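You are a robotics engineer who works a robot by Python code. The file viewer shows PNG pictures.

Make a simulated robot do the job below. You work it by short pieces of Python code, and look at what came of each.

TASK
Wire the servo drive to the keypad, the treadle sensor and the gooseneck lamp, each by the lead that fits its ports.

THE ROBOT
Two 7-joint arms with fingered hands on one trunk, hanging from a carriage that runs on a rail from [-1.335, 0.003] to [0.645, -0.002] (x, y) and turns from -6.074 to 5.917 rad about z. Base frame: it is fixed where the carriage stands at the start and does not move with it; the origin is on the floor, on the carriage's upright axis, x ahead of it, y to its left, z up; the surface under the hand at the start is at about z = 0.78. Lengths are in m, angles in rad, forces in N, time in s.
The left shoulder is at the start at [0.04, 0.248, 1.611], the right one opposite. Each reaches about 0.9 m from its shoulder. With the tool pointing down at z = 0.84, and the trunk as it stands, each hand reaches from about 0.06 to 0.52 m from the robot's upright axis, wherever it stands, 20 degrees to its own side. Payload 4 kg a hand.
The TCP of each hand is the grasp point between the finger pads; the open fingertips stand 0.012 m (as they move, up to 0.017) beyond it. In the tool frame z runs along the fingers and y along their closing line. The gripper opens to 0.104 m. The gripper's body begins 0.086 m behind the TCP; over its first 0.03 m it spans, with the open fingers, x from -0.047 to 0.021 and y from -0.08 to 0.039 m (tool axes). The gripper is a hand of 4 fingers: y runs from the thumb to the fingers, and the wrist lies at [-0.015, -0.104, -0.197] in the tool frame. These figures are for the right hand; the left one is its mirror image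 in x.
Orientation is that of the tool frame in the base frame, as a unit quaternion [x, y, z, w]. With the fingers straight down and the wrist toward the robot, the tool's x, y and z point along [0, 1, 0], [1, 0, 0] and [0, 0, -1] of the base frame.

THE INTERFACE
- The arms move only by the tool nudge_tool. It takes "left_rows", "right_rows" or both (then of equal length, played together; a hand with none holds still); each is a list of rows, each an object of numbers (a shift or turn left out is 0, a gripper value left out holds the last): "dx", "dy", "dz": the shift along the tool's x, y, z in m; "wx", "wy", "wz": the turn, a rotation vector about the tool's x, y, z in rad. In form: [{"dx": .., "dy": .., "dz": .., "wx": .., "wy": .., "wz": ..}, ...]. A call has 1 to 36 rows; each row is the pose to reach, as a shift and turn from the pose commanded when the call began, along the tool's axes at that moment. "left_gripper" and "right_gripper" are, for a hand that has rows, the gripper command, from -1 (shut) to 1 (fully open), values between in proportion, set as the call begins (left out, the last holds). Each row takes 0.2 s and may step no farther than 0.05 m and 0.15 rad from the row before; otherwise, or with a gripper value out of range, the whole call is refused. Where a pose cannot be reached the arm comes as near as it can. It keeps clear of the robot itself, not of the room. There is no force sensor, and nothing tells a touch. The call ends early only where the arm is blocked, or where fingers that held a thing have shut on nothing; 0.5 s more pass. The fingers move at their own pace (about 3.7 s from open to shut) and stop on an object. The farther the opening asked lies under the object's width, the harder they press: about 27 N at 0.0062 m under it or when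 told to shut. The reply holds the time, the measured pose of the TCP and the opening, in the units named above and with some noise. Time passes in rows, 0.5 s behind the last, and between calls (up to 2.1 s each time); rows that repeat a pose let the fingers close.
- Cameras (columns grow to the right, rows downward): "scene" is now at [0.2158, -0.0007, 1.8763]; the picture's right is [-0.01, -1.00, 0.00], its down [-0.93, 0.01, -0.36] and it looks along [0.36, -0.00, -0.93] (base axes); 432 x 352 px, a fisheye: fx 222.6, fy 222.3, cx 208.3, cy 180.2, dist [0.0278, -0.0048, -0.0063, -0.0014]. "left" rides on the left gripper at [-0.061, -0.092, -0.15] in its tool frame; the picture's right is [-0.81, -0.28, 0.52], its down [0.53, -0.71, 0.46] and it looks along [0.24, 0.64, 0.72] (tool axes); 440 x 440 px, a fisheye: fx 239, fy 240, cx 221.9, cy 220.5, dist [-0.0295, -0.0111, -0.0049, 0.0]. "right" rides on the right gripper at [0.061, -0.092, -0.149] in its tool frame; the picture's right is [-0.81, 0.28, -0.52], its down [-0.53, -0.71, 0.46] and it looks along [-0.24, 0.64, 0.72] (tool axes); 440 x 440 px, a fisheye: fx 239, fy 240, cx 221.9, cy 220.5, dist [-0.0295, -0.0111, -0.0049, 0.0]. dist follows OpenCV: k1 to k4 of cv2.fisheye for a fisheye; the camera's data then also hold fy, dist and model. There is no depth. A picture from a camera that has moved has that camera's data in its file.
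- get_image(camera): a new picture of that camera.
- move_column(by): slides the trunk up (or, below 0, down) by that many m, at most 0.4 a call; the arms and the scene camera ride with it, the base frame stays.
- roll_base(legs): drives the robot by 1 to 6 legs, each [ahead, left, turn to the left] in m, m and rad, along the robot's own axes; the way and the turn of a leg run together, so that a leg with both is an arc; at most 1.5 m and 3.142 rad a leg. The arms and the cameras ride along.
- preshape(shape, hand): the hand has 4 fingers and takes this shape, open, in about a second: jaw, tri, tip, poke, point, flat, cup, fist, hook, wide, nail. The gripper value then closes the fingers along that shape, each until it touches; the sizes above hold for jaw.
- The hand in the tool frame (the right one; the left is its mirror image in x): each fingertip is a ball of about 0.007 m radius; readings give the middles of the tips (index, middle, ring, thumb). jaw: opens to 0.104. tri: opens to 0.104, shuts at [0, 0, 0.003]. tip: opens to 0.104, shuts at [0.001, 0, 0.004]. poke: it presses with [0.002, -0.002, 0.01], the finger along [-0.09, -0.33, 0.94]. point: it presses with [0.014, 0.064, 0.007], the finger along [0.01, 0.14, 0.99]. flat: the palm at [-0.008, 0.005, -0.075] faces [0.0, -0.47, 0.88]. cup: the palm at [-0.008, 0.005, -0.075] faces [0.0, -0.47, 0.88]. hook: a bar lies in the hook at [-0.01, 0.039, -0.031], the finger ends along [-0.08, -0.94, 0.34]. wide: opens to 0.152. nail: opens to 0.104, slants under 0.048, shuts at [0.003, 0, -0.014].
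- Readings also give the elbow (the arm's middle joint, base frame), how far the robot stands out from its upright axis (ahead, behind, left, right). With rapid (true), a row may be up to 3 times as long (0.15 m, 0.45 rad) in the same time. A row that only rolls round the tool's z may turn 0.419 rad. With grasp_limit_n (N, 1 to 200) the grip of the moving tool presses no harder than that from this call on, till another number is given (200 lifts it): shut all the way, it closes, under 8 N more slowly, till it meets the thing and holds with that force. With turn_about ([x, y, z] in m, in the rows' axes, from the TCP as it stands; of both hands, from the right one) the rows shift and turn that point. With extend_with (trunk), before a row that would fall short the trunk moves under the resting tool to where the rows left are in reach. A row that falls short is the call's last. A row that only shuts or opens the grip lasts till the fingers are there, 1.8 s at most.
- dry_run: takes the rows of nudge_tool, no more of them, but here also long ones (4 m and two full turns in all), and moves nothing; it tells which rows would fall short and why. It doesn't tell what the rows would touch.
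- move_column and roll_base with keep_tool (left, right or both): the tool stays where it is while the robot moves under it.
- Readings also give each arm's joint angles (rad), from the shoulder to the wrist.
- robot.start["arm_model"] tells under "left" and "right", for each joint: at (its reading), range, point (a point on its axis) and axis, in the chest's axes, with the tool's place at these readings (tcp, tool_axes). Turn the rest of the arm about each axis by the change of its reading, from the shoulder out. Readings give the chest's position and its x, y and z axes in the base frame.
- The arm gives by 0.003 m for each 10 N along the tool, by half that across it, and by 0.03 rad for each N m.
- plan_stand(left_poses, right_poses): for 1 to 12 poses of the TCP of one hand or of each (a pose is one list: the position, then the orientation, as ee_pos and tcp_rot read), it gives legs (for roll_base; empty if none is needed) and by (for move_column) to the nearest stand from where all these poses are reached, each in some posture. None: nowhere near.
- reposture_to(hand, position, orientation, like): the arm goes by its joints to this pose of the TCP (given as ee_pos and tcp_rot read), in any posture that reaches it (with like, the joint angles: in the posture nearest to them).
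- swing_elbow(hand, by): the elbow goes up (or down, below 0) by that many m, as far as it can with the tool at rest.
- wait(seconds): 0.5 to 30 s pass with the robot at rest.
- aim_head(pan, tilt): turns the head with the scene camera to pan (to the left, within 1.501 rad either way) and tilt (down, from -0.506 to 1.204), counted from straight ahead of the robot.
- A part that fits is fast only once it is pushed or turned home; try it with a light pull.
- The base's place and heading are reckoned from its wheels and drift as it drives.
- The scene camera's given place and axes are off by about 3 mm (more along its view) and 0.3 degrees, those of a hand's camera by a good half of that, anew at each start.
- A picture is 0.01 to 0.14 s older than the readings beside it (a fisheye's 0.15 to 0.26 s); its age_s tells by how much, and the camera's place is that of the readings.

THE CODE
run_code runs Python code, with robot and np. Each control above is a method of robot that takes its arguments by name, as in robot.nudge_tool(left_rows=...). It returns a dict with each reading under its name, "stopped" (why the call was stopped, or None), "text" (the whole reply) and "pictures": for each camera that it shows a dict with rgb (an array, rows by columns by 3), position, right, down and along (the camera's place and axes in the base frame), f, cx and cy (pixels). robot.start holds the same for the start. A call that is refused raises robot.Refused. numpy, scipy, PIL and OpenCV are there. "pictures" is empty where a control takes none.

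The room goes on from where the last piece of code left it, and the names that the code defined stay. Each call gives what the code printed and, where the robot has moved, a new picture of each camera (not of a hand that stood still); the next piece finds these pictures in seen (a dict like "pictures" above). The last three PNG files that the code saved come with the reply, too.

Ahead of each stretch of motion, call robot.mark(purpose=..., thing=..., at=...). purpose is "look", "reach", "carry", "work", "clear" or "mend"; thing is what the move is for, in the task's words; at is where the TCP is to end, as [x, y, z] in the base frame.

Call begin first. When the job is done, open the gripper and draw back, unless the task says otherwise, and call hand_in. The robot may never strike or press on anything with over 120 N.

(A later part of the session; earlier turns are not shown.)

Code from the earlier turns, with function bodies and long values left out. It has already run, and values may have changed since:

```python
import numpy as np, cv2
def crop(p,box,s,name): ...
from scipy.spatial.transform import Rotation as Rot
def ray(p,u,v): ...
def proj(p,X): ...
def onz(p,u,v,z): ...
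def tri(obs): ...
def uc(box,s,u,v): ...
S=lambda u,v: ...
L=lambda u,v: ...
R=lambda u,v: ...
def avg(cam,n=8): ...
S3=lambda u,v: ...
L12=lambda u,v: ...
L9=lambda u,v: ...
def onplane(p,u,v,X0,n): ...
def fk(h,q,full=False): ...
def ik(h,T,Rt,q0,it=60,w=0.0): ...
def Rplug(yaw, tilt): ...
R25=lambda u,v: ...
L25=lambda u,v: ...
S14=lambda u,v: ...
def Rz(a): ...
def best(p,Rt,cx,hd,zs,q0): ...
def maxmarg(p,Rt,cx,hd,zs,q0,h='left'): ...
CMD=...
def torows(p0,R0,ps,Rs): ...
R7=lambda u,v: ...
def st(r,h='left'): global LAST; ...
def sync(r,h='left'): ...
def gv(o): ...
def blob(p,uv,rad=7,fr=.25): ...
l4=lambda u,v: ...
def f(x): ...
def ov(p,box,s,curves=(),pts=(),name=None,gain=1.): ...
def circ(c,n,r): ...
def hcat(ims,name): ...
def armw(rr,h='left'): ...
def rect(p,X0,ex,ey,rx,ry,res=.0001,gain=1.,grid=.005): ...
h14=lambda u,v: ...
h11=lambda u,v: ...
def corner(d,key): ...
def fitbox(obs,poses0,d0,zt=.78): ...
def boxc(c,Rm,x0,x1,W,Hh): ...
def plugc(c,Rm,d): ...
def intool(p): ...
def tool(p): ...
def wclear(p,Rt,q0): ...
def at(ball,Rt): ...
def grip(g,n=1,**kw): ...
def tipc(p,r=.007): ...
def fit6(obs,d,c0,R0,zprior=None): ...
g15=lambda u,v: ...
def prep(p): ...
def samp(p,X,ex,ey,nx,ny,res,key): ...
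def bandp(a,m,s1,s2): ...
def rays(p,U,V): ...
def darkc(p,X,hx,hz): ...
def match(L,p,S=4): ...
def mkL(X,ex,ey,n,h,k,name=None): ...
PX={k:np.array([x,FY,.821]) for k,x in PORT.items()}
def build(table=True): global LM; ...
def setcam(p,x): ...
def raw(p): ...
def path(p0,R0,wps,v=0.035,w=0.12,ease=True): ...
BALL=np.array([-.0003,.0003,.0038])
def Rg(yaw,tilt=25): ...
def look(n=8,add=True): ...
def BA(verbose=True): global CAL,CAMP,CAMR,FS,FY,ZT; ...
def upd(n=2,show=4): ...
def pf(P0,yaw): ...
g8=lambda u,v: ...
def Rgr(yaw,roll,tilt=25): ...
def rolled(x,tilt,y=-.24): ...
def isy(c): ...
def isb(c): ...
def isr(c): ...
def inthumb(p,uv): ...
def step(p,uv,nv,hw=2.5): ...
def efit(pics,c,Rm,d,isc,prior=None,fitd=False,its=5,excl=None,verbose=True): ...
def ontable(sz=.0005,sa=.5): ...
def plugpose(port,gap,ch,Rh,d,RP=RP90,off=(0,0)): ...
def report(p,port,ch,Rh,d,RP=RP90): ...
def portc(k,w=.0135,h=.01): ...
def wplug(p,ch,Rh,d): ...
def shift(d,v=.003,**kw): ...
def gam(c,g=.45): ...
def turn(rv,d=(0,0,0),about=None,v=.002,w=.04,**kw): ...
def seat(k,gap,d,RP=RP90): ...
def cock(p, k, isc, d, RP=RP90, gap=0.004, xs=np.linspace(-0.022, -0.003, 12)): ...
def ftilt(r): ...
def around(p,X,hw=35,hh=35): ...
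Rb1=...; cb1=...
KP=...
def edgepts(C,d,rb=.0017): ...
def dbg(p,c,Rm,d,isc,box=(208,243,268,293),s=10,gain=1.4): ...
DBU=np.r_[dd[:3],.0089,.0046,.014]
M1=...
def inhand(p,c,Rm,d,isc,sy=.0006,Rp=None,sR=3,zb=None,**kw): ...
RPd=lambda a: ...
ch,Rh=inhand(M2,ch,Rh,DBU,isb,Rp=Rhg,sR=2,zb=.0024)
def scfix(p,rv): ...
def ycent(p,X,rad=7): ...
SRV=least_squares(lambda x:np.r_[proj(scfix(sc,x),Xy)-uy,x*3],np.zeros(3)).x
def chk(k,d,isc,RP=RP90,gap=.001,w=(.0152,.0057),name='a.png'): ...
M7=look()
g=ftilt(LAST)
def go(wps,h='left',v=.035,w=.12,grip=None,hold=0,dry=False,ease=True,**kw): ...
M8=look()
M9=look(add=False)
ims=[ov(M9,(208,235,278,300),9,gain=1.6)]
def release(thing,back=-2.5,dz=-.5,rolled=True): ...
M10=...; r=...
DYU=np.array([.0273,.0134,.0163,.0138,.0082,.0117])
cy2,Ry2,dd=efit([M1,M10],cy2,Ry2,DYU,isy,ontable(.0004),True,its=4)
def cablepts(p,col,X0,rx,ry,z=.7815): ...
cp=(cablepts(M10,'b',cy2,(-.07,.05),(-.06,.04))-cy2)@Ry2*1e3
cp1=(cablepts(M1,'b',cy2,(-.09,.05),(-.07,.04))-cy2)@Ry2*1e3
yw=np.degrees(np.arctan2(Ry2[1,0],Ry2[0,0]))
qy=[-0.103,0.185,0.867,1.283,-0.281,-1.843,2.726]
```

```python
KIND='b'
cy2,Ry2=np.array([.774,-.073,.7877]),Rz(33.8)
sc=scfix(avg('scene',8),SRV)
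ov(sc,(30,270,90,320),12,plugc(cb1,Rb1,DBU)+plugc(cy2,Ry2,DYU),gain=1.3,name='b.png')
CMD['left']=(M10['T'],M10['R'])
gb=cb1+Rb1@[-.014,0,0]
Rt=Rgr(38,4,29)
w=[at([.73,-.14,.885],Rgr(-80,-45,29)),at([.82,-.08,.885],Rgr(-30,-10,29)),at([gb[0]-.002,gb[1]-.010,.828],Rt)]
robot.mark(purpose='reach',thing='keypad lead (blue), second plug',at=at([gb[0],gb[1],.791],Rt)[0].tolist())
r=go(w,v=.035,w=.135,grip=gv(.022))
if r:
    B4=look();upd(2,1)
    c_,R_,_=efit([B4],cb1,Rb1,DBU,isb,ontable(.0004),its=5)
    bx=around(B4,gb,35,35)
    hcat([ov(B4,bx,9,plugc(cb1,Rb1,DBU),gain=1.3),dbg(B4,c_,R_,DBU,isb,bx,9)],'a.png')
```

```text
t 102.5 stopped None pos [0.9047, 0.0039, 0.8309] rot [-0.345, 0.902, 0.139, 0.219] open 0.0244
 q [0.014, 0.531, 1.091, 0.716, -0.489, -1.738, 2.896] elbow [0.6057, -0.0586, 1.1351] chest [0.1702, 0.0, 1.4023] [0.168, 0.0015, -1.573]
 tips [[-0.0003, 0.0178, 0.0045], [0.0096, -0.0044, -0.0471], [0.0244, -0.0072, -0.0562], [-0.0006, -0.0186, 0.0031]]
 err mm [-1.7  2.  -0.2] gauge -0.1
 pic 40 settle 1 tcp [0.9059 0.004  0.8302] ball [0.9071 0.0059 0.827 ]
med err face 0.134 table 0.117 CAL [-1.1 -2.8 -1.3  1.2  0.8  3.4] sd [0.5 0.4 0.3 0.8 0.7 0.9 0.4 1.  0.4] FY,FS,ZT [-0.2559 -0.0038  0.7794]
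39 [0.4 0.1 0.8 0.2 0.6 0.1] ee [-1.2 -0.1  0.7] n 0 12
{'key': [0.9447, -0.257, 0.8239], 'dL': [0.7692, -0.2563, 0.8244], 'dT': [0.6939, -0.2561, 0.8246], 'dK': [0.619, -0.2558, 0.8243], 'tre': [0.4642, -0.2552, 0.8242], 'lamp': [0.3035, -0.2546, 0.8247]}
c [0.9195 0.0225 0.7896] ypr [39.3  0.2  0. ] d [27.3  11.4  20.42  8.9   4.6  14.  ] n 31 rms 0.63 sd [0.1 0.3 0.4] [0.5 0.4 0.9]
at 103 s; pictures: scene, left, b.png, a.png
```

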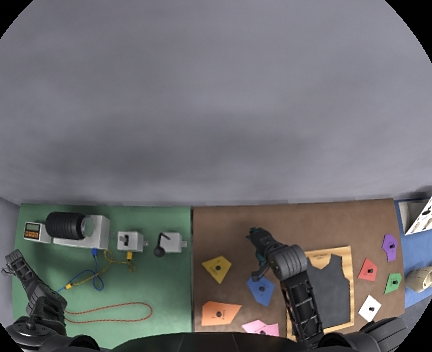

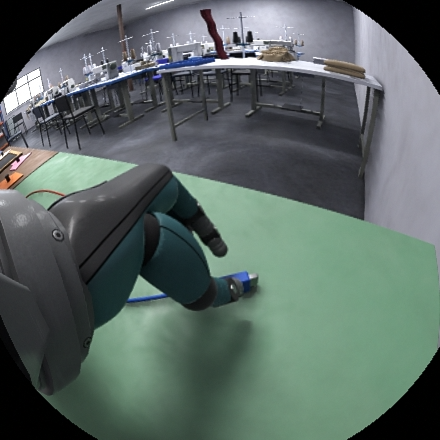

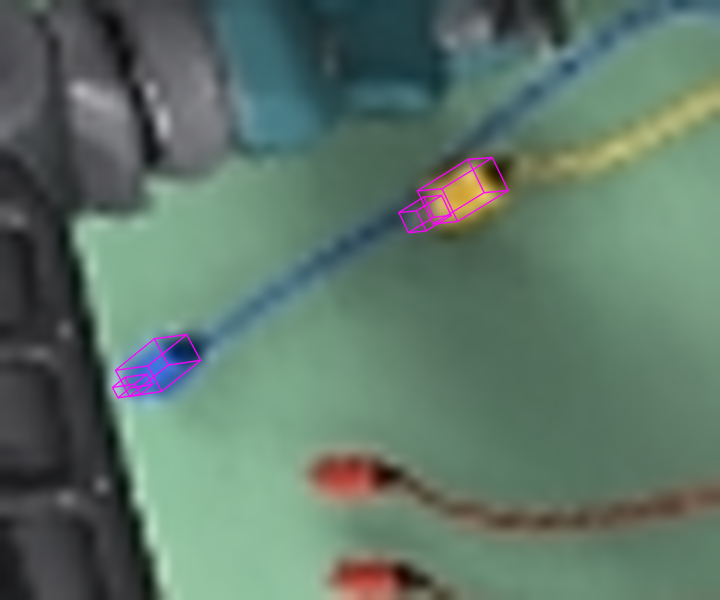

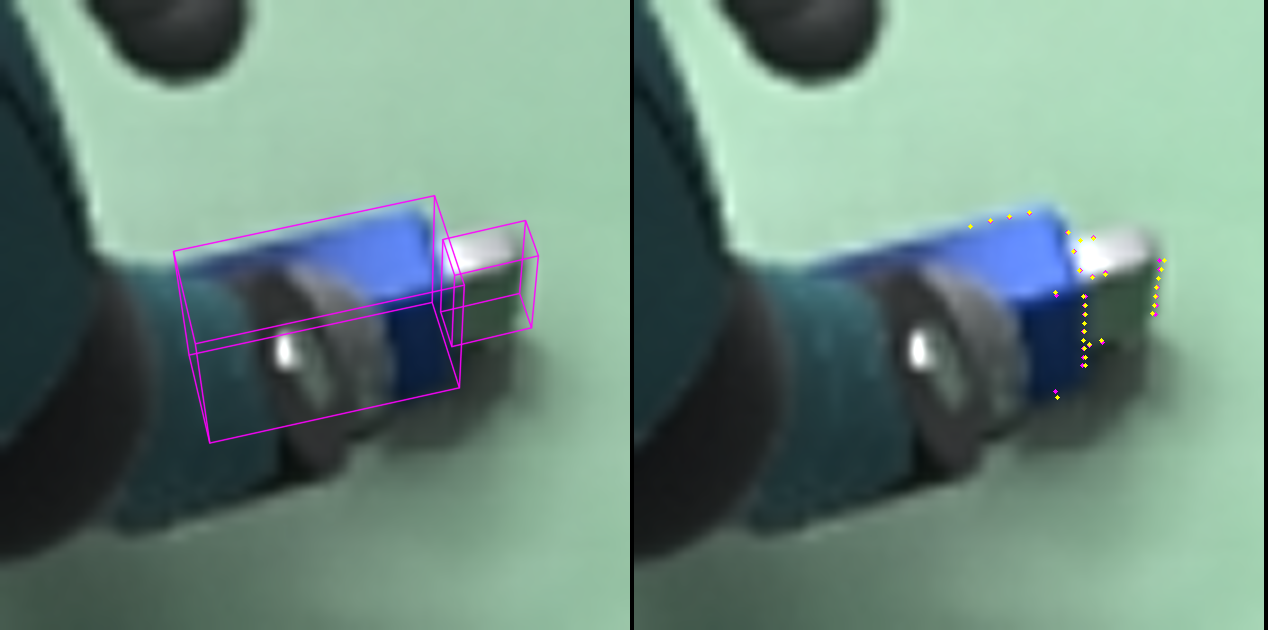

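```python
CMD['left']=(B4['T'],B4['R'])
gb=c_+R_@[-.015,.001,0];gb[2]=.7906
r=go([at(gb+[0,-.002,.018],Rgr(38,3,29)),at(gb,Rgr(38,3,29))],v=.012)
if r:
  B5=look();upd(1,1)
  c_,R_,_=efit([B5],c_,R_,DBU,isb,ontable(.0003,.3),its=4)
  bl=[R_.T@(B5['T']+B5['R']@t-c_)*1e3 for t in B5['tips'][[0,3]]];print(bl)
  m=(bl[0]+bl[1])/2
  ims=[dbg(B5,c_,R_,DBU,isb)]
  if abs(m[1])<3 and -1<m[2]<3.5 and -17.5<m[0]<-12:
    r=grip(-1,grasp_limit_n=7.5)
    B6=look(add=False)
    ch0=B5['R'].T@(c_-B5['T']);Rh0=B5['R'].T@R_;zb=(Rh0.T@(BALL-ch0))[2]-.0002;print(zb,Rot.from_matrix(Rh0).as_euler('ZYX',degrees=True))
    ch,Rh=inhand(B6,ch0+Rh0@[.001,m[1]*1e-3-.001,0],Rh0,DBU,isb,Rp=Rh0,zb=zb)
    ims.append(dbg(intool(B6),ch,Rh,DBU,isb))
  hcat(ims,'a.png')
```

```text
t 103.9 stopped None pos [0.9051, 0.0123, 0.7942] rot [-0.343, 0.904, 0.13, 0.221] open 0.0244
 q [0.07, 0.611, 1.077, 0.449, -0.49, -1.564, 2.972] elbow [0.6262, -0.0756, 1.153] chest [0.1703, -0.0001, 1.4023] [0.168, 0.0015, -1.573]
 tips [[-0.0003, 0.0178, 0.0045], [0.0096, -0.0044, -0.0471], [0.0244, -0.0072, -0.0562], [-0.0006, -0.0186, 0.0031]]
 err mm [-1.   0.4  0.5] gauge 0.0
 pic 41 settle 4 tcp [0.9044 0.0111 0.7933] ball [0.9056 0.013  0.7902]
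med err face 0.122 table 0.112 CAL [-1.1 -2.8 -1.3  1.2  0.9  3.5] sd [0.5 0.4 0.3 0.8 0.7 0.9 0.4 1.  0.4] FY,FS,ZT [-0.256  -0.004   0.7793]
40 [ 0.6  1.2  2.1  1.2 -0.1 -0.3] ee [0.7 1.2 0.9] n 0 9
{'key': [0.9449, -0.2572, 0.8237], 'dL': [0.7692, -0.2564, 0.8243], 'dT': [0.6939, -0.2561, 0.8245], 'dK': [0.6189, -0.2558, 0.8243], 'tre': [0.4643, -0.2552, 0.8243], 'lamp': [0.3036, -0.2546, 0.8247]}
c [0.9196 0.0225 0.7895] ypr [39.3  0.1  0.1] d [27.3  11.4  20.42  8.9   4.6  14.  ] n 46 rms 0.53 sd [0.1 0.2 0.3] [0.3 0.3 0.4]
[array([-16.3658,  19.5591,   3.5546]), array([-14.5512, -16.7887,   1.9563])]
t 105.4 stopped None pos [0.9049, 0.0126, 0.7941] rot [-0.344, 0.904, 0.13, 0.219] open 0.0109
 q [0.068, 0.609, 1.077, 0.45, -0.489, -1.564, 2.971] elbow [0.6262, -0.0756, 1.153] chest [0.1703, -0.0001, 1.4023] [0.168, 0.0015, -1.573]
 tips [[-0.0013, 0.0113, 0.0032], [0.0089, -0.0039, -0.0514], [0.0254, -0.0075, -0.0607], [-0.0006, -0.0118, 0.0023]]
 pic 42 settle 3 tcp [0.9042 0.0115 0.7931] ball [0.9053 0.0133 0.79  ]
0.0025390690410030067 [-175.9773  -29.0399  173.3703]
c [-0.0137 -0.0013  0.012 ] ypr [-172.7  -28.6  173.1] d [27.3  11.4  20.42  8.9   4.6  14.  ] n 42 rms 0.55 sd [0.2 0.3 0.5] [0.9 0.6 0.5]
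  balls in plug frame [-16.4  10.7   2.4] [-14.9 -12.3   1.5] cam [ -25.4 -106.1  160. ]
at 105 s; pictures: scene, left, a.png
```

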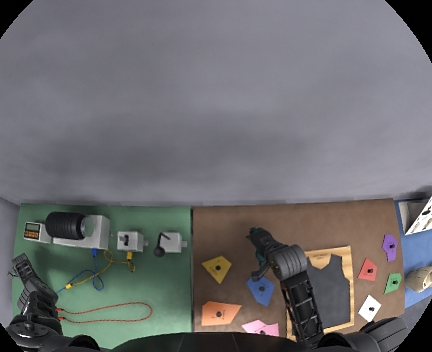

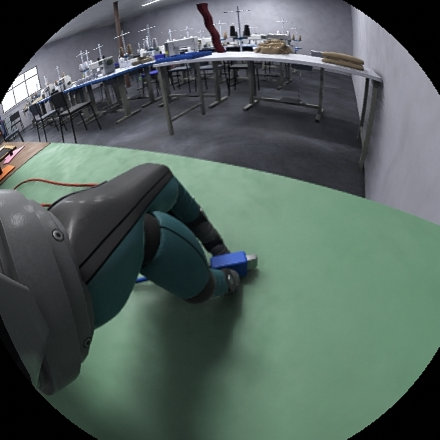

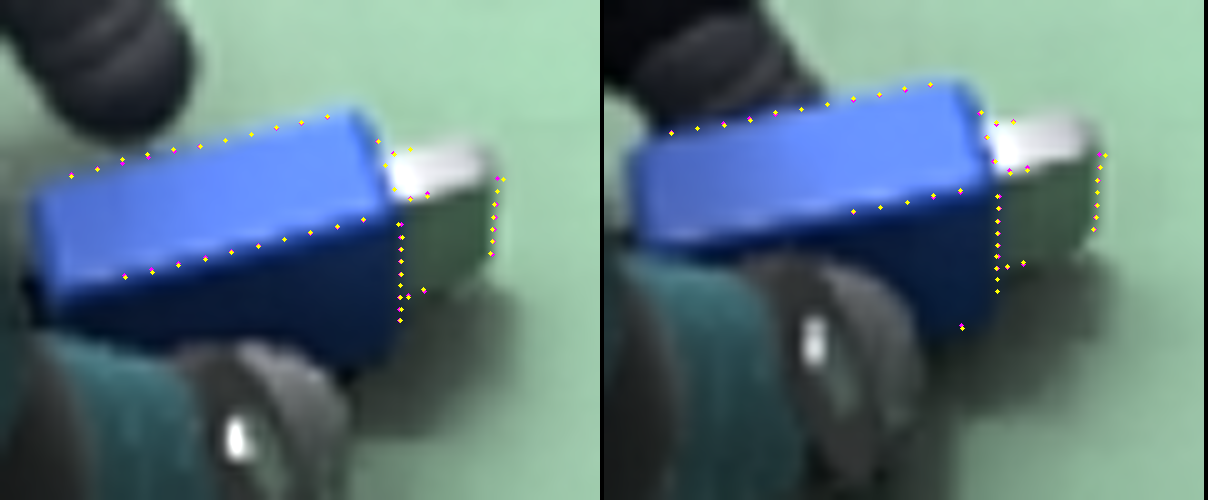

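```python
chg,Rhg=ch.copy(),Rh.copy()
CMD['left']=(B5['T'],B5['R'])
robot.mark(purpose='carry',thing='keypad lead (blue), second plug, to the keypad port',at=plugpose('key',0,ch,Rh,DBU)[0].tolist())
w=[(B5['T']+[-.003,-.004,.03],B5['R']),at([.915,-.06,.845],Rgr(-15,0,29)),at([.93,-.135,.85],Rgr(-80,-20,29))]
r=go(w,v=[.015,.03,.03],w=.125,grip=-1,grasp_limit_n=12)
if r and not r['stopped']:
    N0=look()
    r=robot.roll_base(legs=[[0,.28,0]],keep_tool='both');st(r);print(r['right_ee_pos'],r['right_elbow'],r['stands out'],ftilt(r))
    N1=look();N1['sg']=[.004,.003,.001,.002,.002,.005]
    upd(2,2)
    hcat([ov(p,(0,0,440,440),1.45,portc('key',.0152,.0057)) for p in(N0,N1)],'a.png')
```

```text
t 109.9 stopped None pos [0.931, -0.1329, 0.8521] rot [0.552, 0.786, -0.264, 0.089] open 0.0107
 q [-0.798, 0.515, 0.798, 1.347, 0.831, -0.663, 1.26] elbow [0.5969, 0.1356, 1.1949] chest [0.1704, -0.0001, 1.4017] [0.168, 0.0015, -1.573]
 tips [[-0.0013, 0.0113, 0.0032], [0.0074, -0.0025, -0.0586], [0.025, -0.0048, -0.0649], [-0.0004, -0.0103, 0.002]]
 err mm [ 0.8 -0.  -1.1] gauge 0.0
 pic 43 settle 3 tcp [ 0.9308 -0.1324  0.8517] ball [ 0.9306 -0.1345  0.8485]
t 116.1 stopped None pos [0.9342, -0.135, 0.8541] rot [0.551, 0.787, -0.263, 0.09] open 0.0101
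 q [-0.93, -0.199, 0.609, 2.098, 0.126, -0.756, 1.557] elbow [0.6538, 0.2003, 1.1878] chest [0.454, -0.003, 1.401] [0.4561, -0.0004, -1.579]
 tips [[-0.0011, 0.0088, 0.0037], [0.0074, -0.0025, -0.0586], [0.0254, -0.0033, -0.0648], [-0.0004, -0.0103, 0.002]]
[0.0105, -0.2439, 0.9171] [0.0269, 0.1384, 1.1957] [0.332, 0.284, 0.538, 0.52] 0.0
 pic 44 settle 3 tcp [ 0.9349 -0.1343  0.8509] ball [ 0.9348 -0.1364  0.8477]
med err face 0.122 table 0.109 CAL [-0.7 -2.5 -1.1  1.2  1.2  4.2] sd [0.4 0.3 0.3 0.8 0.7 0.8 0.3 0.9 0.4] FY,FS,ZT [-0.2556 -0.0043  0.7789]
41 [ 1.3 -0.   0.3  0.3  0.7  4.4] ee [ 0.2 -0.5  0.4] n 5 5
42 [-1.6 -1.7  0.3  1.4 -0.8  0.1] ee [-0.7 -0.7  3.2] n 5 6
{'key': [0.9429, -0.2569, 0.8244], 'dL': [0.7688, -0.2561, 0.8245], 'dT': [0.6936, -0.2558, 0.8246], 'dK': [0.6187, -0.2555, 0.8243], 'tre': [0.4642, -0.2548, 0.8242], 'lamp': [0.3037, -0.2541, 0.8244]}
at 116 s; pictures: scene, right, left, a.png
```

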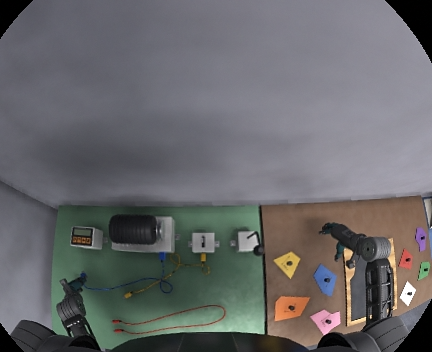

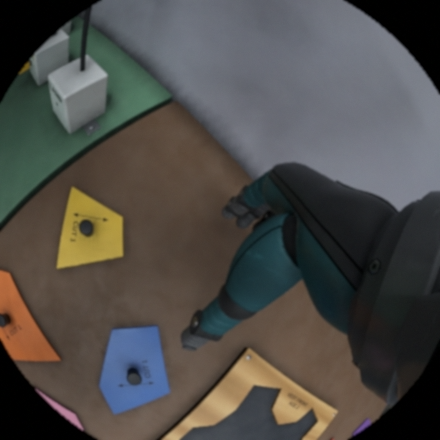

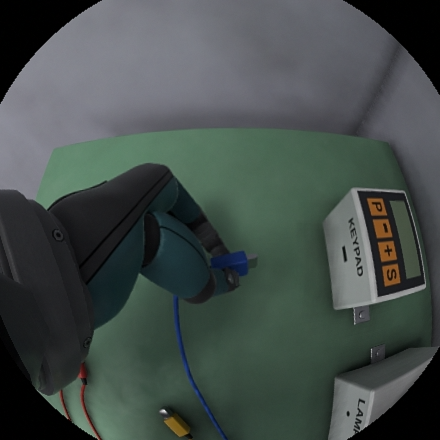

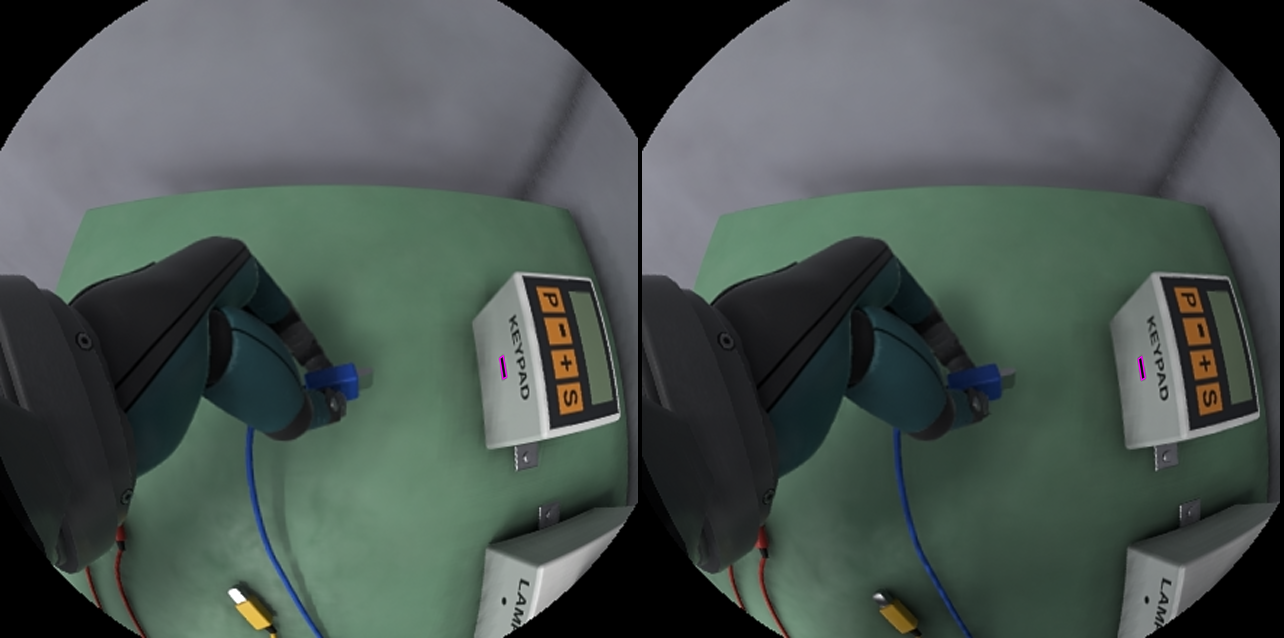

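```python
SG=[.003,.0025,.0008,.002,.002,.004]
ch,Rh=inhand(N1,ch,Rh,DBU,isb,Rp=Rhg,sR=2,zb=zb)
CMD['left']=(N1['T'],N1['R'])
tg=plugpose('key',.025,ch,Rh,DBU,RP=RPd(1.5),off=(0,.006))
r=go([at([.94,-.165,.85],Rgr(-87,-60,29)),tg],v=[.025,.015],w=.12)
if r:
    N2=look();N2['sg']=SG;upd(2,2)
    ch,Rh=inhand(N2,ch,Rh,DBU,isb,Rp=Rhg,sR=2,zb=zb);report(N2,'key',ch,Rh,DBU)
    hcat([ov(N2,(208,215,308,305),6,wplug(N2,ch,Rh,DBU)+portc('key',.0152,.0057),gain=1.5),dbg(intool(N2),ch,Rh,DBU,isb)],'a.png')
    tg=plugpose('key',-.009,ch,Rh,DBU,RP=RPd(1.5))
    for nm,X in KP.items():print(nm,tg[0]+tg[1]@X)
```

```text
c [-0.0136 -0.0008  0.012 ] ypr [-175.9  -28.4  173.7] d [27.3  11.4  20.42  8.9   4.6  14.  ] n 40 rms 0.56 sd [0.2 0.3 0.5] [0.8 0.6 0.5]
  balls in plug frame [-15.5   8.5   2. ] [-15.7 -10.7   1.7] cam [ -29.2 -107.5  158.3]
t 118.7 stopped None pos [0.9468, -0.2048, 0.8334] rot [0.367, 0.648, -0.566, -0.353] open 0.0101
 q [-0.545, 0.504, 0.588, 1.14, 1.567, -1.456, 1.012] elbow [0.8728, 0.077, 1.1493] chest [0.4537, -0.0029, 1.4006] [0.4561, -0.0004, -1.579]
 tips [[-0.0011, 0.0088, 0.0037], [0.0074, -0.0025, -0.0586], [0.0254, -0.0033, -0.0648], [-0.0004, -0.0103, 0.002]]
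 err mm [-0.1  0.5  1.7] gauge -0.1
 pic 45 settle 2 tcp [ 0.9473 -0.2034  0.8328] ball [ 0.9441 -0.2054  0.832 ]
med err face 0.131 table 0.114 CAL [-0.8 -2.5 -1.3  1.1  1.1  3.9] sd [0.4 0.3 0.3 0.8 0.7 0.8 0.3 0.8 0.4] FY,FS,ZT [-0.2556 -0.0042  0.779 ]
42 [-1.3 -1.6  0.3  0.9 -0.4 -0.9] ee [-0.7 -0.7  3.2] n 5 7
43 [-0.4 -1.1 -0.3 -0.5 -0.9  2.2] ee [-0.5 -1.4  0.6] n 8 0
{'key': [0.9429, -0.2569, 0.8245], 'dL': [0.7689, -0.2561, 0.8246], 'dT': [0.6938, -0.2558, 0.8246], 'dK': [0.6189, -0.2555, 0.8243], 'tre': [0.4643, -0.2549, 0.8242], 'lamp': [0.3038, -0.2542, 0.8245]}
c [-0.0133 -0.0014  0.0115] ypr [-172.7  -28.1  171.5] d [27.3  11.4  20.42  8.9   4.6  14.  ] n 35 rms 0.63 sd [0.2 0.3 0.5] [0.9 0.7 0.7]
  balls in plug frame [-15.5   8.4   1.8] [-14.8 -10.8   1.3] cam [ -23.5 -110.2  156.8]
  tip-port mm [ 0.2  26.24  7.78] ang(x,y,z) deg [-1.4  0.5 -0. ]
pip [ 0.9809 -0.2176  0.7896]
kn_i [ 1.0215 -0.2095  0.7954]
kn_r [ 0.9989 -0.1685  0.7991]
cam [ 1.1    -0.2367  0.9359]
wrist [ 1.1022 -0.149   0.9581]
thenar [ 1.0088 -0.2355  0.8525]
at 119 s; pictures: scene, left, a.png
```

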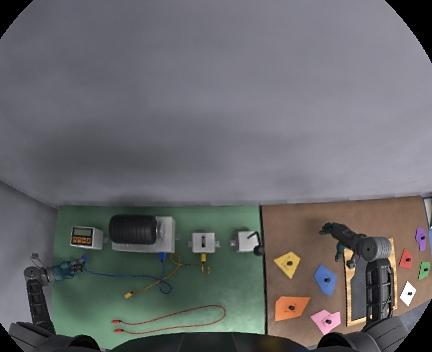

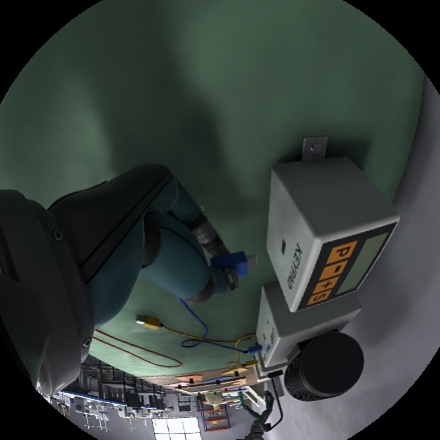

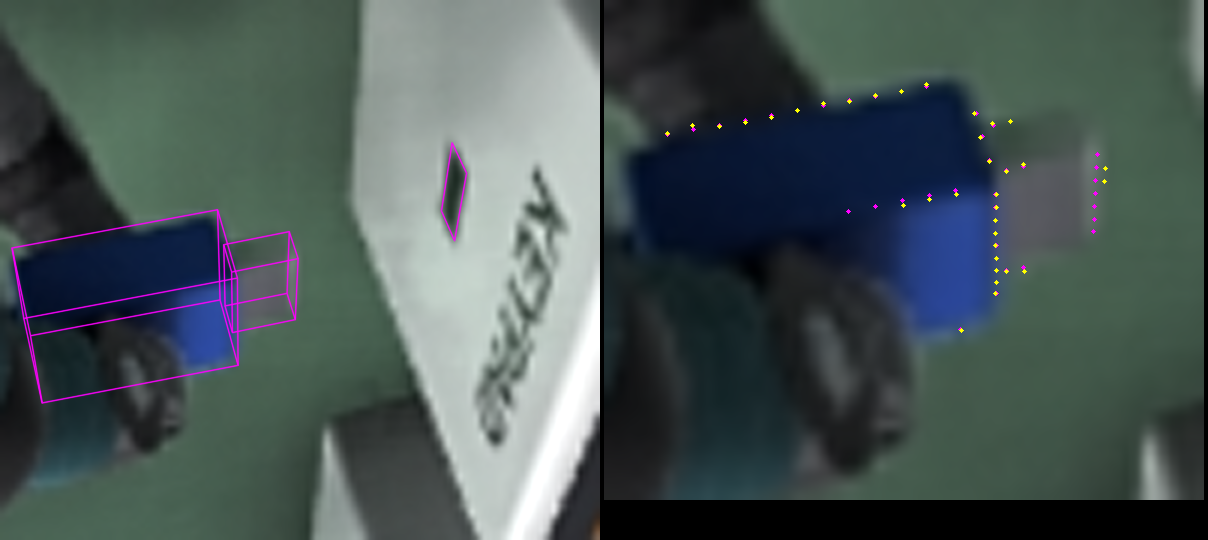

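```python
c6,R6=inhand(B6,chg,Rhg,DBU,isb,Rp=Rhg,sR=2,zb=zb)
ch=(ch+c6)/2;Rh=Rot.from_matrix([Rh,R6]).mean().as_matrix()
CMD['left']=(N2['T'],N2['R'])
tg=plugpose('key',.004,ch,Rh,DBU,RP=RPd(1))
r=go([(tg[0]+[0,.007,.001],tg[1]),tg],v=[.01,.005],w=.05)
N3=look();N3['sg']=SG;upd(2,1);CMD['left']=(N3['T'],N3['R'])
e=report(N3,'key',ch,Rh,DBU)
c3,R3=inhand(N3,ch,Rh,DBU,isb,Rp=Rh,sR=2,zb=zb);report(N3,'key',c3,R3,DBU)
hcat([ov(N3,(215,235,285,300),9,gain=1.5),ov(N3,(215,235,285,300),9,wplug(N3,ch,Rh,DBU)+portc('key',.0152,.0057),gain=1.5)],'a.png')
```

```text
c [-0.0134 -0.0011  0.0118] ypr [-172.6  -28.6  173.2] d [27.3  11.4  20.42  8.9   4.6  14.  ] n 42 rms 0.54 sd [0.2 0.3 0.5] [0.9 0.6 0.5]
  balls in plug frame [-16.1  10.6   2.3] [-14.5 -12.5   1.5] cam [ -25.1 -105.5  160.2]
t 120.4 stopped None pos [0.9473, -0.2267, 0.8252] rot [0.358, 0.658, -0.554, -0.363] open 0.0101
 q [-0.476, 0.529, 0.539, 1.098, 1.538, -1.456, 1.065] elbow [0.8808, 0.0561, 1.1474] chest [0.4538, -0.003, 1.4006] [0.4561, -0.0004, -1.579]
 tips [[-0.0011, 0.0088, 0.0037], [0.0074, -0.0025, -0.0586], [0.0254, -0.0033, -0.0648], [-0.0004, -0.0103, 0.002]]
 err mm [ 0.6 -0.1 -0.7] gauge 0.1
 pic 46 settle 5 tcp [ 0.9476 -0.2258  0.8258] ball [ 0.9444 -0.2278  0.825 ]
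med err face 0.127 table 0.11 CAL [-0.8 -2.5 -1.2  1.   1.1  3.9] sd [0.4 0.3 0.3 0.8 0.7 0.8 0.3 0.8 0.4] FY,FS,ZT [-0.2556 -0.0042  0.779 ]
44 [-2.3 -1.2 -0.5  0.  -0.9  1.7] ee [-0.3 -0.9 -0.6] n 2 0
{'key': [0.9431, -0.2569, 0.8244], 'dL': [0.7689, -0.2561, 0.8245], 'dT': [0.6937, -0.2558, 0.8246], 'dK': [0.6189, -0.2555, 0.8243], 'tre': [0.4644, -0.2549, 0.8241], 'lamp': [0.3039, -0.2542, 0.8243]}
  tip-port mm [-1.69  3.68 -0.47] ang(x,y,z) deg [ 0.9  0.2 -0.1]
c [-0.0135 -0.0012  0.0115] ypr [-172.7  -27.7  173.3] d [27.3  11.4  20.42  8.9   4.6  14.  ] n 38 rms 0.62 sd [0.2 0.3 0.5] [0.8 0.6 0.6]
  balls in plug frame [-15.7   8.2   1.6] [-14.9 -10.9   1.6] cam [ -22.4 -105.3  160.2]
  tip-port mm [-1.36  3.63 -0.48] ang(x,y,z) deg [ 0.9 -0.7  0.6]
at 121 s; pictures: scene, left, a.png
```

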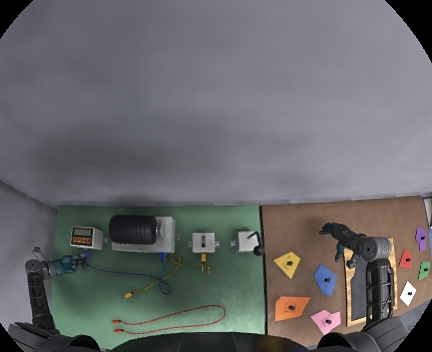

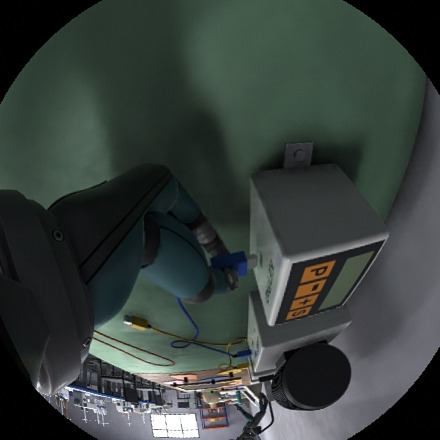

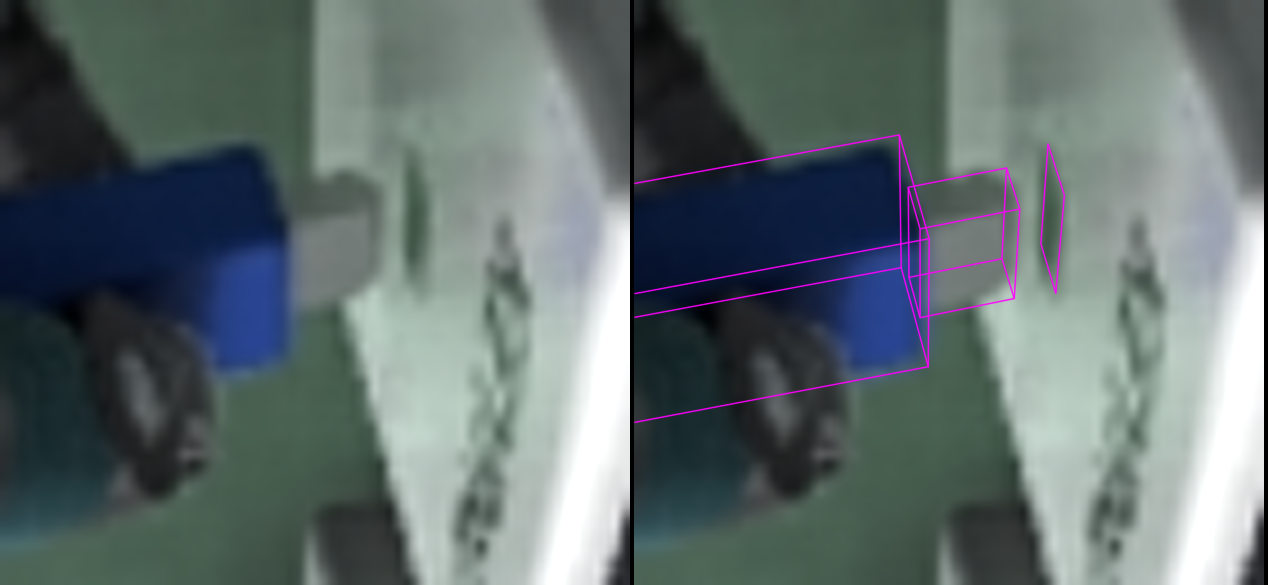

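```python
robot.mark(purpose='work',thing='blue plug into the keypad port',at=(N3['T']+[0,-.013,0]).tolist())
T,Rt=CMD['left']
r=go([(T+[.0007,-.002,-.0001],Rt),(T+[.0006,-.0095,-.0001],Rt)],v=.003,grip=-1,grasp_limit_n=15)
N4=look();N4['sg']=SG;upd(1,1);CMD['left']=(N4['T'],N4['R']);report(N4,'key',ch,Rh,DBU)
hcat([ov(N4,(208,235,278,300),9,gain=1.5),ov(N4,(208,235,278,300),9,wplug(N4,ch,Rh,DBU)+portc('key',.0152,.0057),gain=1.5)],'a.png')
```

```text
t 121.8 stopped None pos [0.949, -0.2325, 0.8263] rot [0.358, 0.657, -0.554, -0.364] open 0.0095
 q [-0.456, 0.538, 0.531, 1.086, 1.534, -1.457, 1.073] elbow [0.879, 0.0489, 1.1459] chest [0.4538, -0.0025, 1.4006] [0.4561, -0.0004, -1.579]
 tips [[-0.0011, 0.0088, 0.0037], [0.0074, -0.0025, -0.0586], [0.0254, -0.0033, -0.0648], [0.0003, -0.0108, 0.0017]]
 err mm [3.2 3.9 1.1] gauge -0.6
 pic 47 settle 1 tcp [ 0.947  -0.2313  0.826 ] ball [ 0.9438 -0.2333  0.8252]
med err face 0.13 table 0.112 CAL [-0.7 -2.5 -1.2  1.3  1.2  4.3] sd [0.4 0.3 0.3 0.8 0.7 0.8 0.3 0.8 0.4] FY,FS,ZT [-0.2556 -0.0043  0.7788]
45 [ 1.  -0.6  0.2  0.   0.   0. ] ee [ 2.  -1.2  0.3] n 0 0
{'key': [0.943, -0.2569, 0.8244], 'dL': [0.7688, -0.2561, 0.8246], 'dT': [0.6936, -0.2558, 0.8246], 'dK': [0.6188, -0.2555, 0.8243], 'tre': [0.4642, -0.2548, 0.8241], 'lamp': [0.3036, -0.2542, 0.8243]}
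  tip-port mm [ 1.11 -1.24  0.28] ang(x,y,z) deg [ 1.1  0.2 -0.2]
at 122 s; pictures: scene, left, a.png
```

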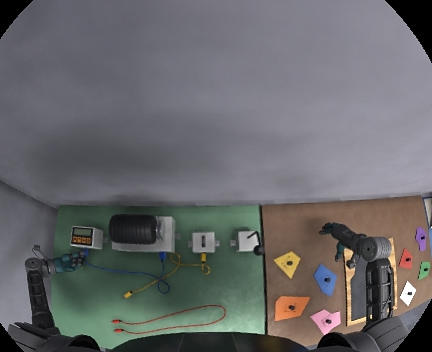

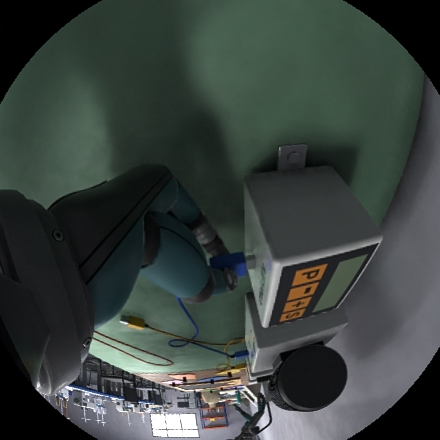

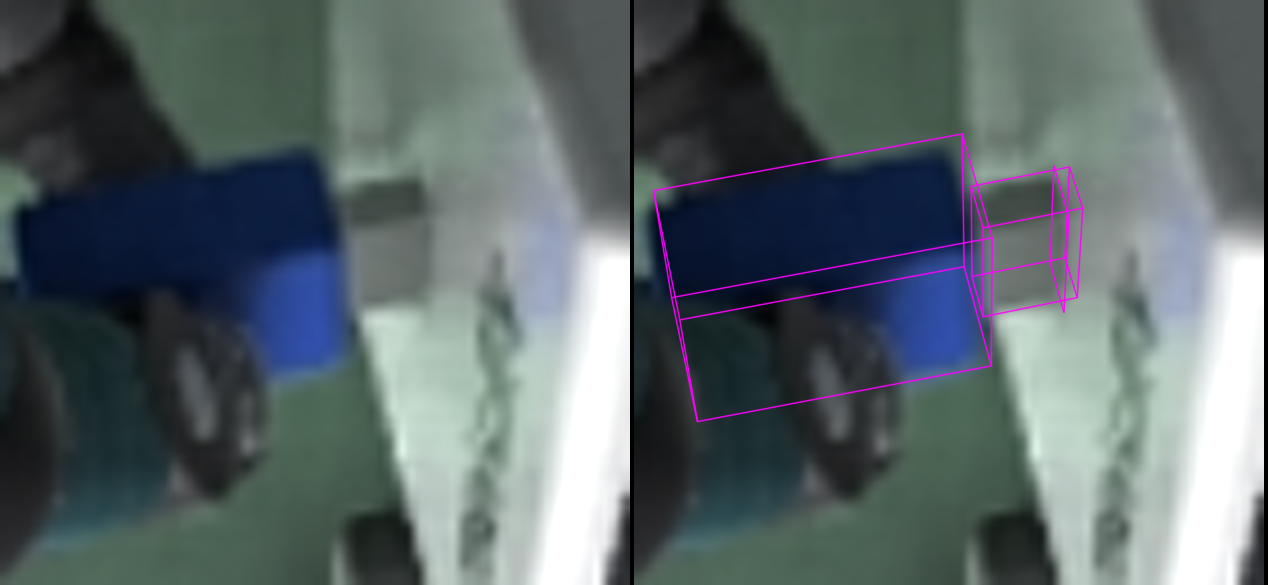

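```python
r=turn([1.5,0,0],[-.3,-9,.5],v=.0025,grip=-1,grasp_limit_n=18)
N5=look(add=False)
hcat([ov(p,(208,235,278,300),9,gain=1.5) for p in(N4,N5)],'a.png')
```

```text
t 123.1 stopped None pos [0.948, -0.2371, 0.8255] rot [0.349, 0.667, -0.545, -0.369] open 0.0092
 q [-0.442, 0.548, 0.517, 1.084, 1.52, -1.461, 1.114] elbow [0.8836, 0.0443, 1.1479] chest [0.4533, -0.0009, 1.4019] [0.4561, -0.0004, -1.579]
 tips [[-0.0011, 0.0114, 0.0039], [0.0074, -0.0025, -0.0586], [0.0254, -0.0033, -0.0648], [0.0024, -0.0094, 0.0021]]
 err mm [ 0.3  3.8 -1.2] gauge -1.7
 pic 48 settle 1 tcp [ 0.9488 -0.2362  0.8261] ball [ 0.9456 -0.2382  0.8253]
at 123 s; pictures: scene, left, a.png
```

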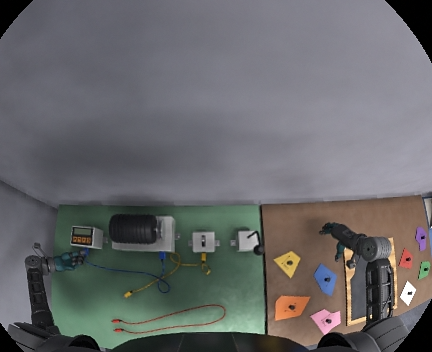

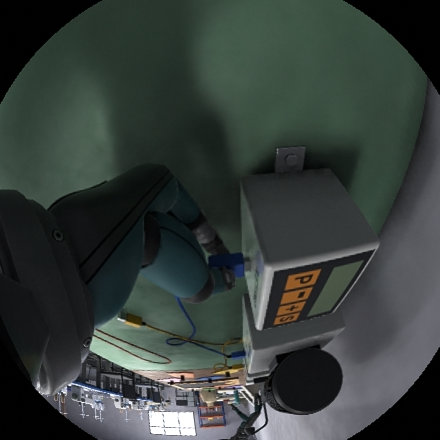

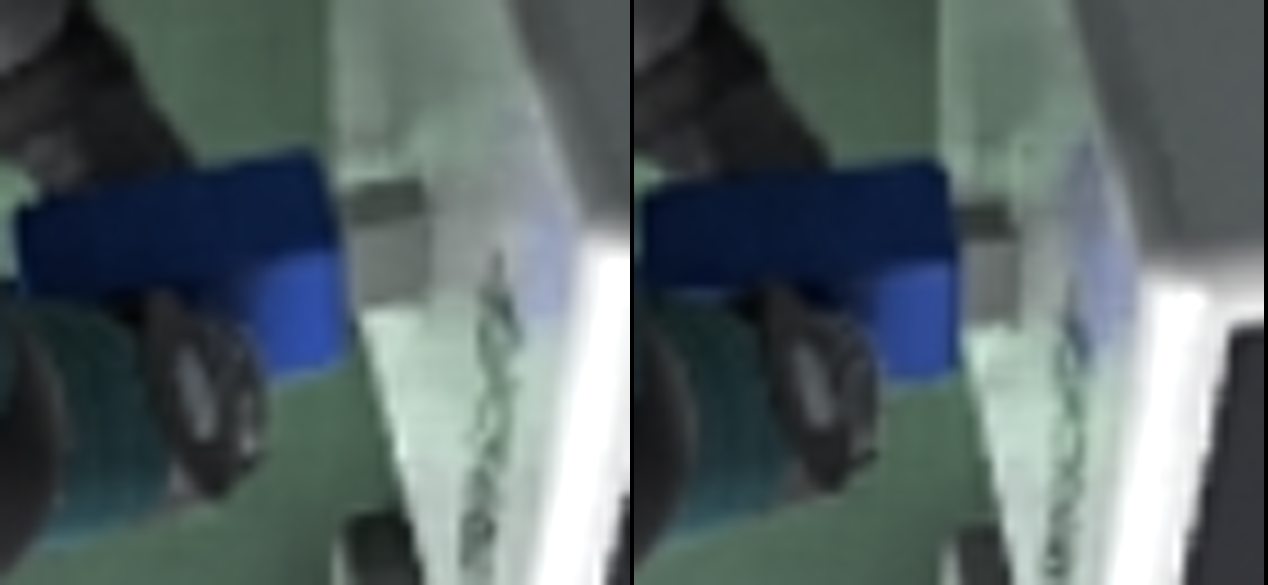

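```python
r=turn([4,0,0],[0,-4.5,1.2],v=.002,w=.035)
N6=look(add=False)
hcat([ov(p,(208,235,278,300),9,gain=1.5) for p in(N5,N6)],'a.png')
```

```text
t 124.3 stopped None pos [0.9471, -0.241, 0.8277] rot [0.339, 0.685, -0.52, -0.382] open 0.0088
 q [-0.433, 0.569, 0.489, 1.101, 1.492, -1.475, 1.197] elbow [0.8893, 0.0422, 1.1482] chest [0.4534, -0.001, 1.4019] [0.4561, -0.0004, -1.579]
 tips [[-0.0011, 0.0114, 0.0039], [0.0074, -0.0025, -0.0586], [0.0254, -0.0033, -0.0648], [0.0024, -0.0094, 0.0021]]
 err mm [-1.7 -0.2  0.2] gauge -1.6
 pic 49 settle 1 tcp [ 0.9488 -0.2411  0.8248] ball [ 0.9457 -0.243   0.8238]
at 124 s; pictures: scene, left, a.png
```

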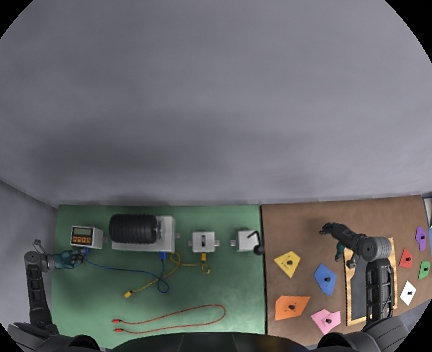

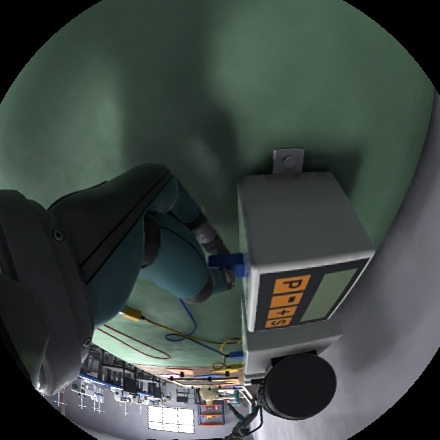

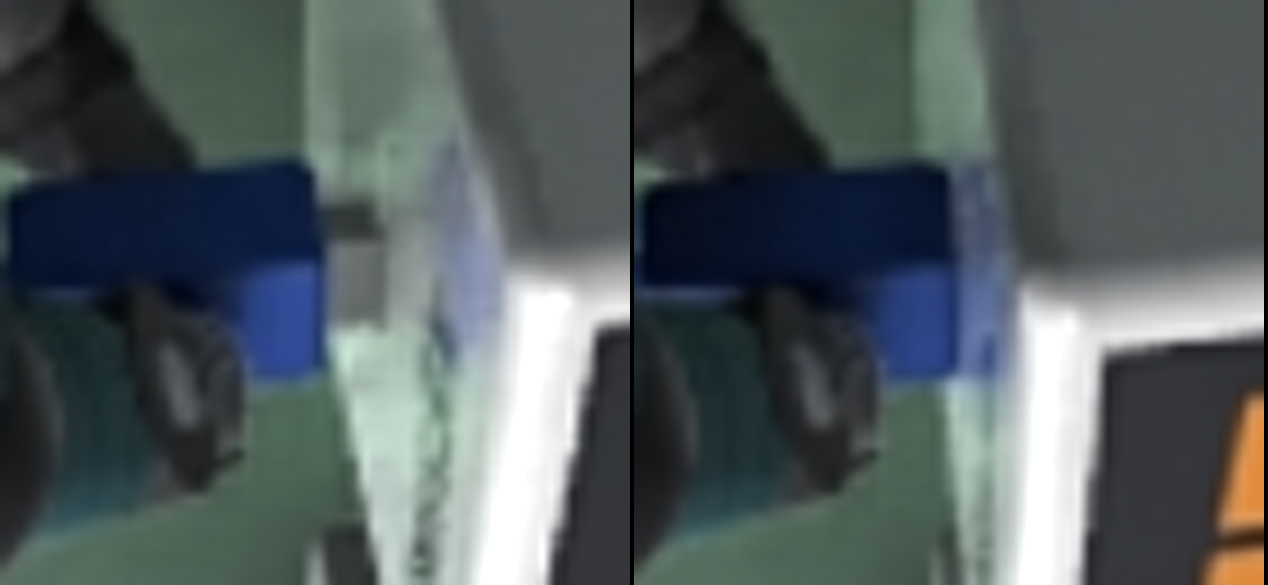

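```python
r=shift([0,-2.5,0],v=.003);g=ftilt(r)
N7=look(add=False)
robot.mark(purpose='work',thing='light pull on the blue plug in the keypad',at=(N7['T']+[0,.003,0]).tolist())
r=turn([-2,0,0],[0,(.55-g)/.17,-1.8],v=.004)
N8=look(add=False)
hcat([ov(p,(208,235,278,300),9,gain=1.5) for p in(N7,N8)],'a.png')
```

```text
t 124.9 stopped None pos [0.9471, -0.2413, 0.8278] rot [0.338, 0.686, -0.518, -0.383] open 0.0088
 q [-0.429, 0.571, 0.485, 1.098, 1.491, -1.477, 1.199] elbow [0.888, 0.0396, 1.1501] chest [0.4533, -0.0005, 1.4019] [0.4561, -0.0004, -1.579]
 tips [[-0.0011, 0.0114, 0.0039], [0.0074, -0.0025, -0.0586], [0.0254, -0.0033, -0.0648], [0.0024, -0.0087, 0.0019]]
 err mm [-1.7  2.3  3. ] gauge -2.2
 pic 50 settle 3 tcp [ 0.9482 -0.2413  0.8259] ball [ 0.945  -0.2432  0.8249]
t 126.6 stopped None pos [0.9467, -0.2377, 0.8259] rot [0.346, 0.676, -0.535, -0.371] open 0.0088
 q [-0.457, 0.548, 0.515, 1.11, 1.508, -1.459, 1.148] elbow [0.8833, 0.0502, 1.147] chest [0.4547, -0.002, 1.401] [0.4561, -0.0004, -1.579]
 tips [[-0.0012, 0.0097, 0.0028], [0.0074, -0.0025, -0.0586], [0.0254, -0.0033, -0.0648], [-0.0018, -0.0108, 0.0022]]
 err mm [ -1.5 -12.6   1.8] gauge 0.4
 pic 51 settle 2 tcp [ 0.9466 -0.2382  0.827 ] ball [ 0.9434 -0.2402  0.8261]
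at 127 s; pictures: scene, left, a.png
```

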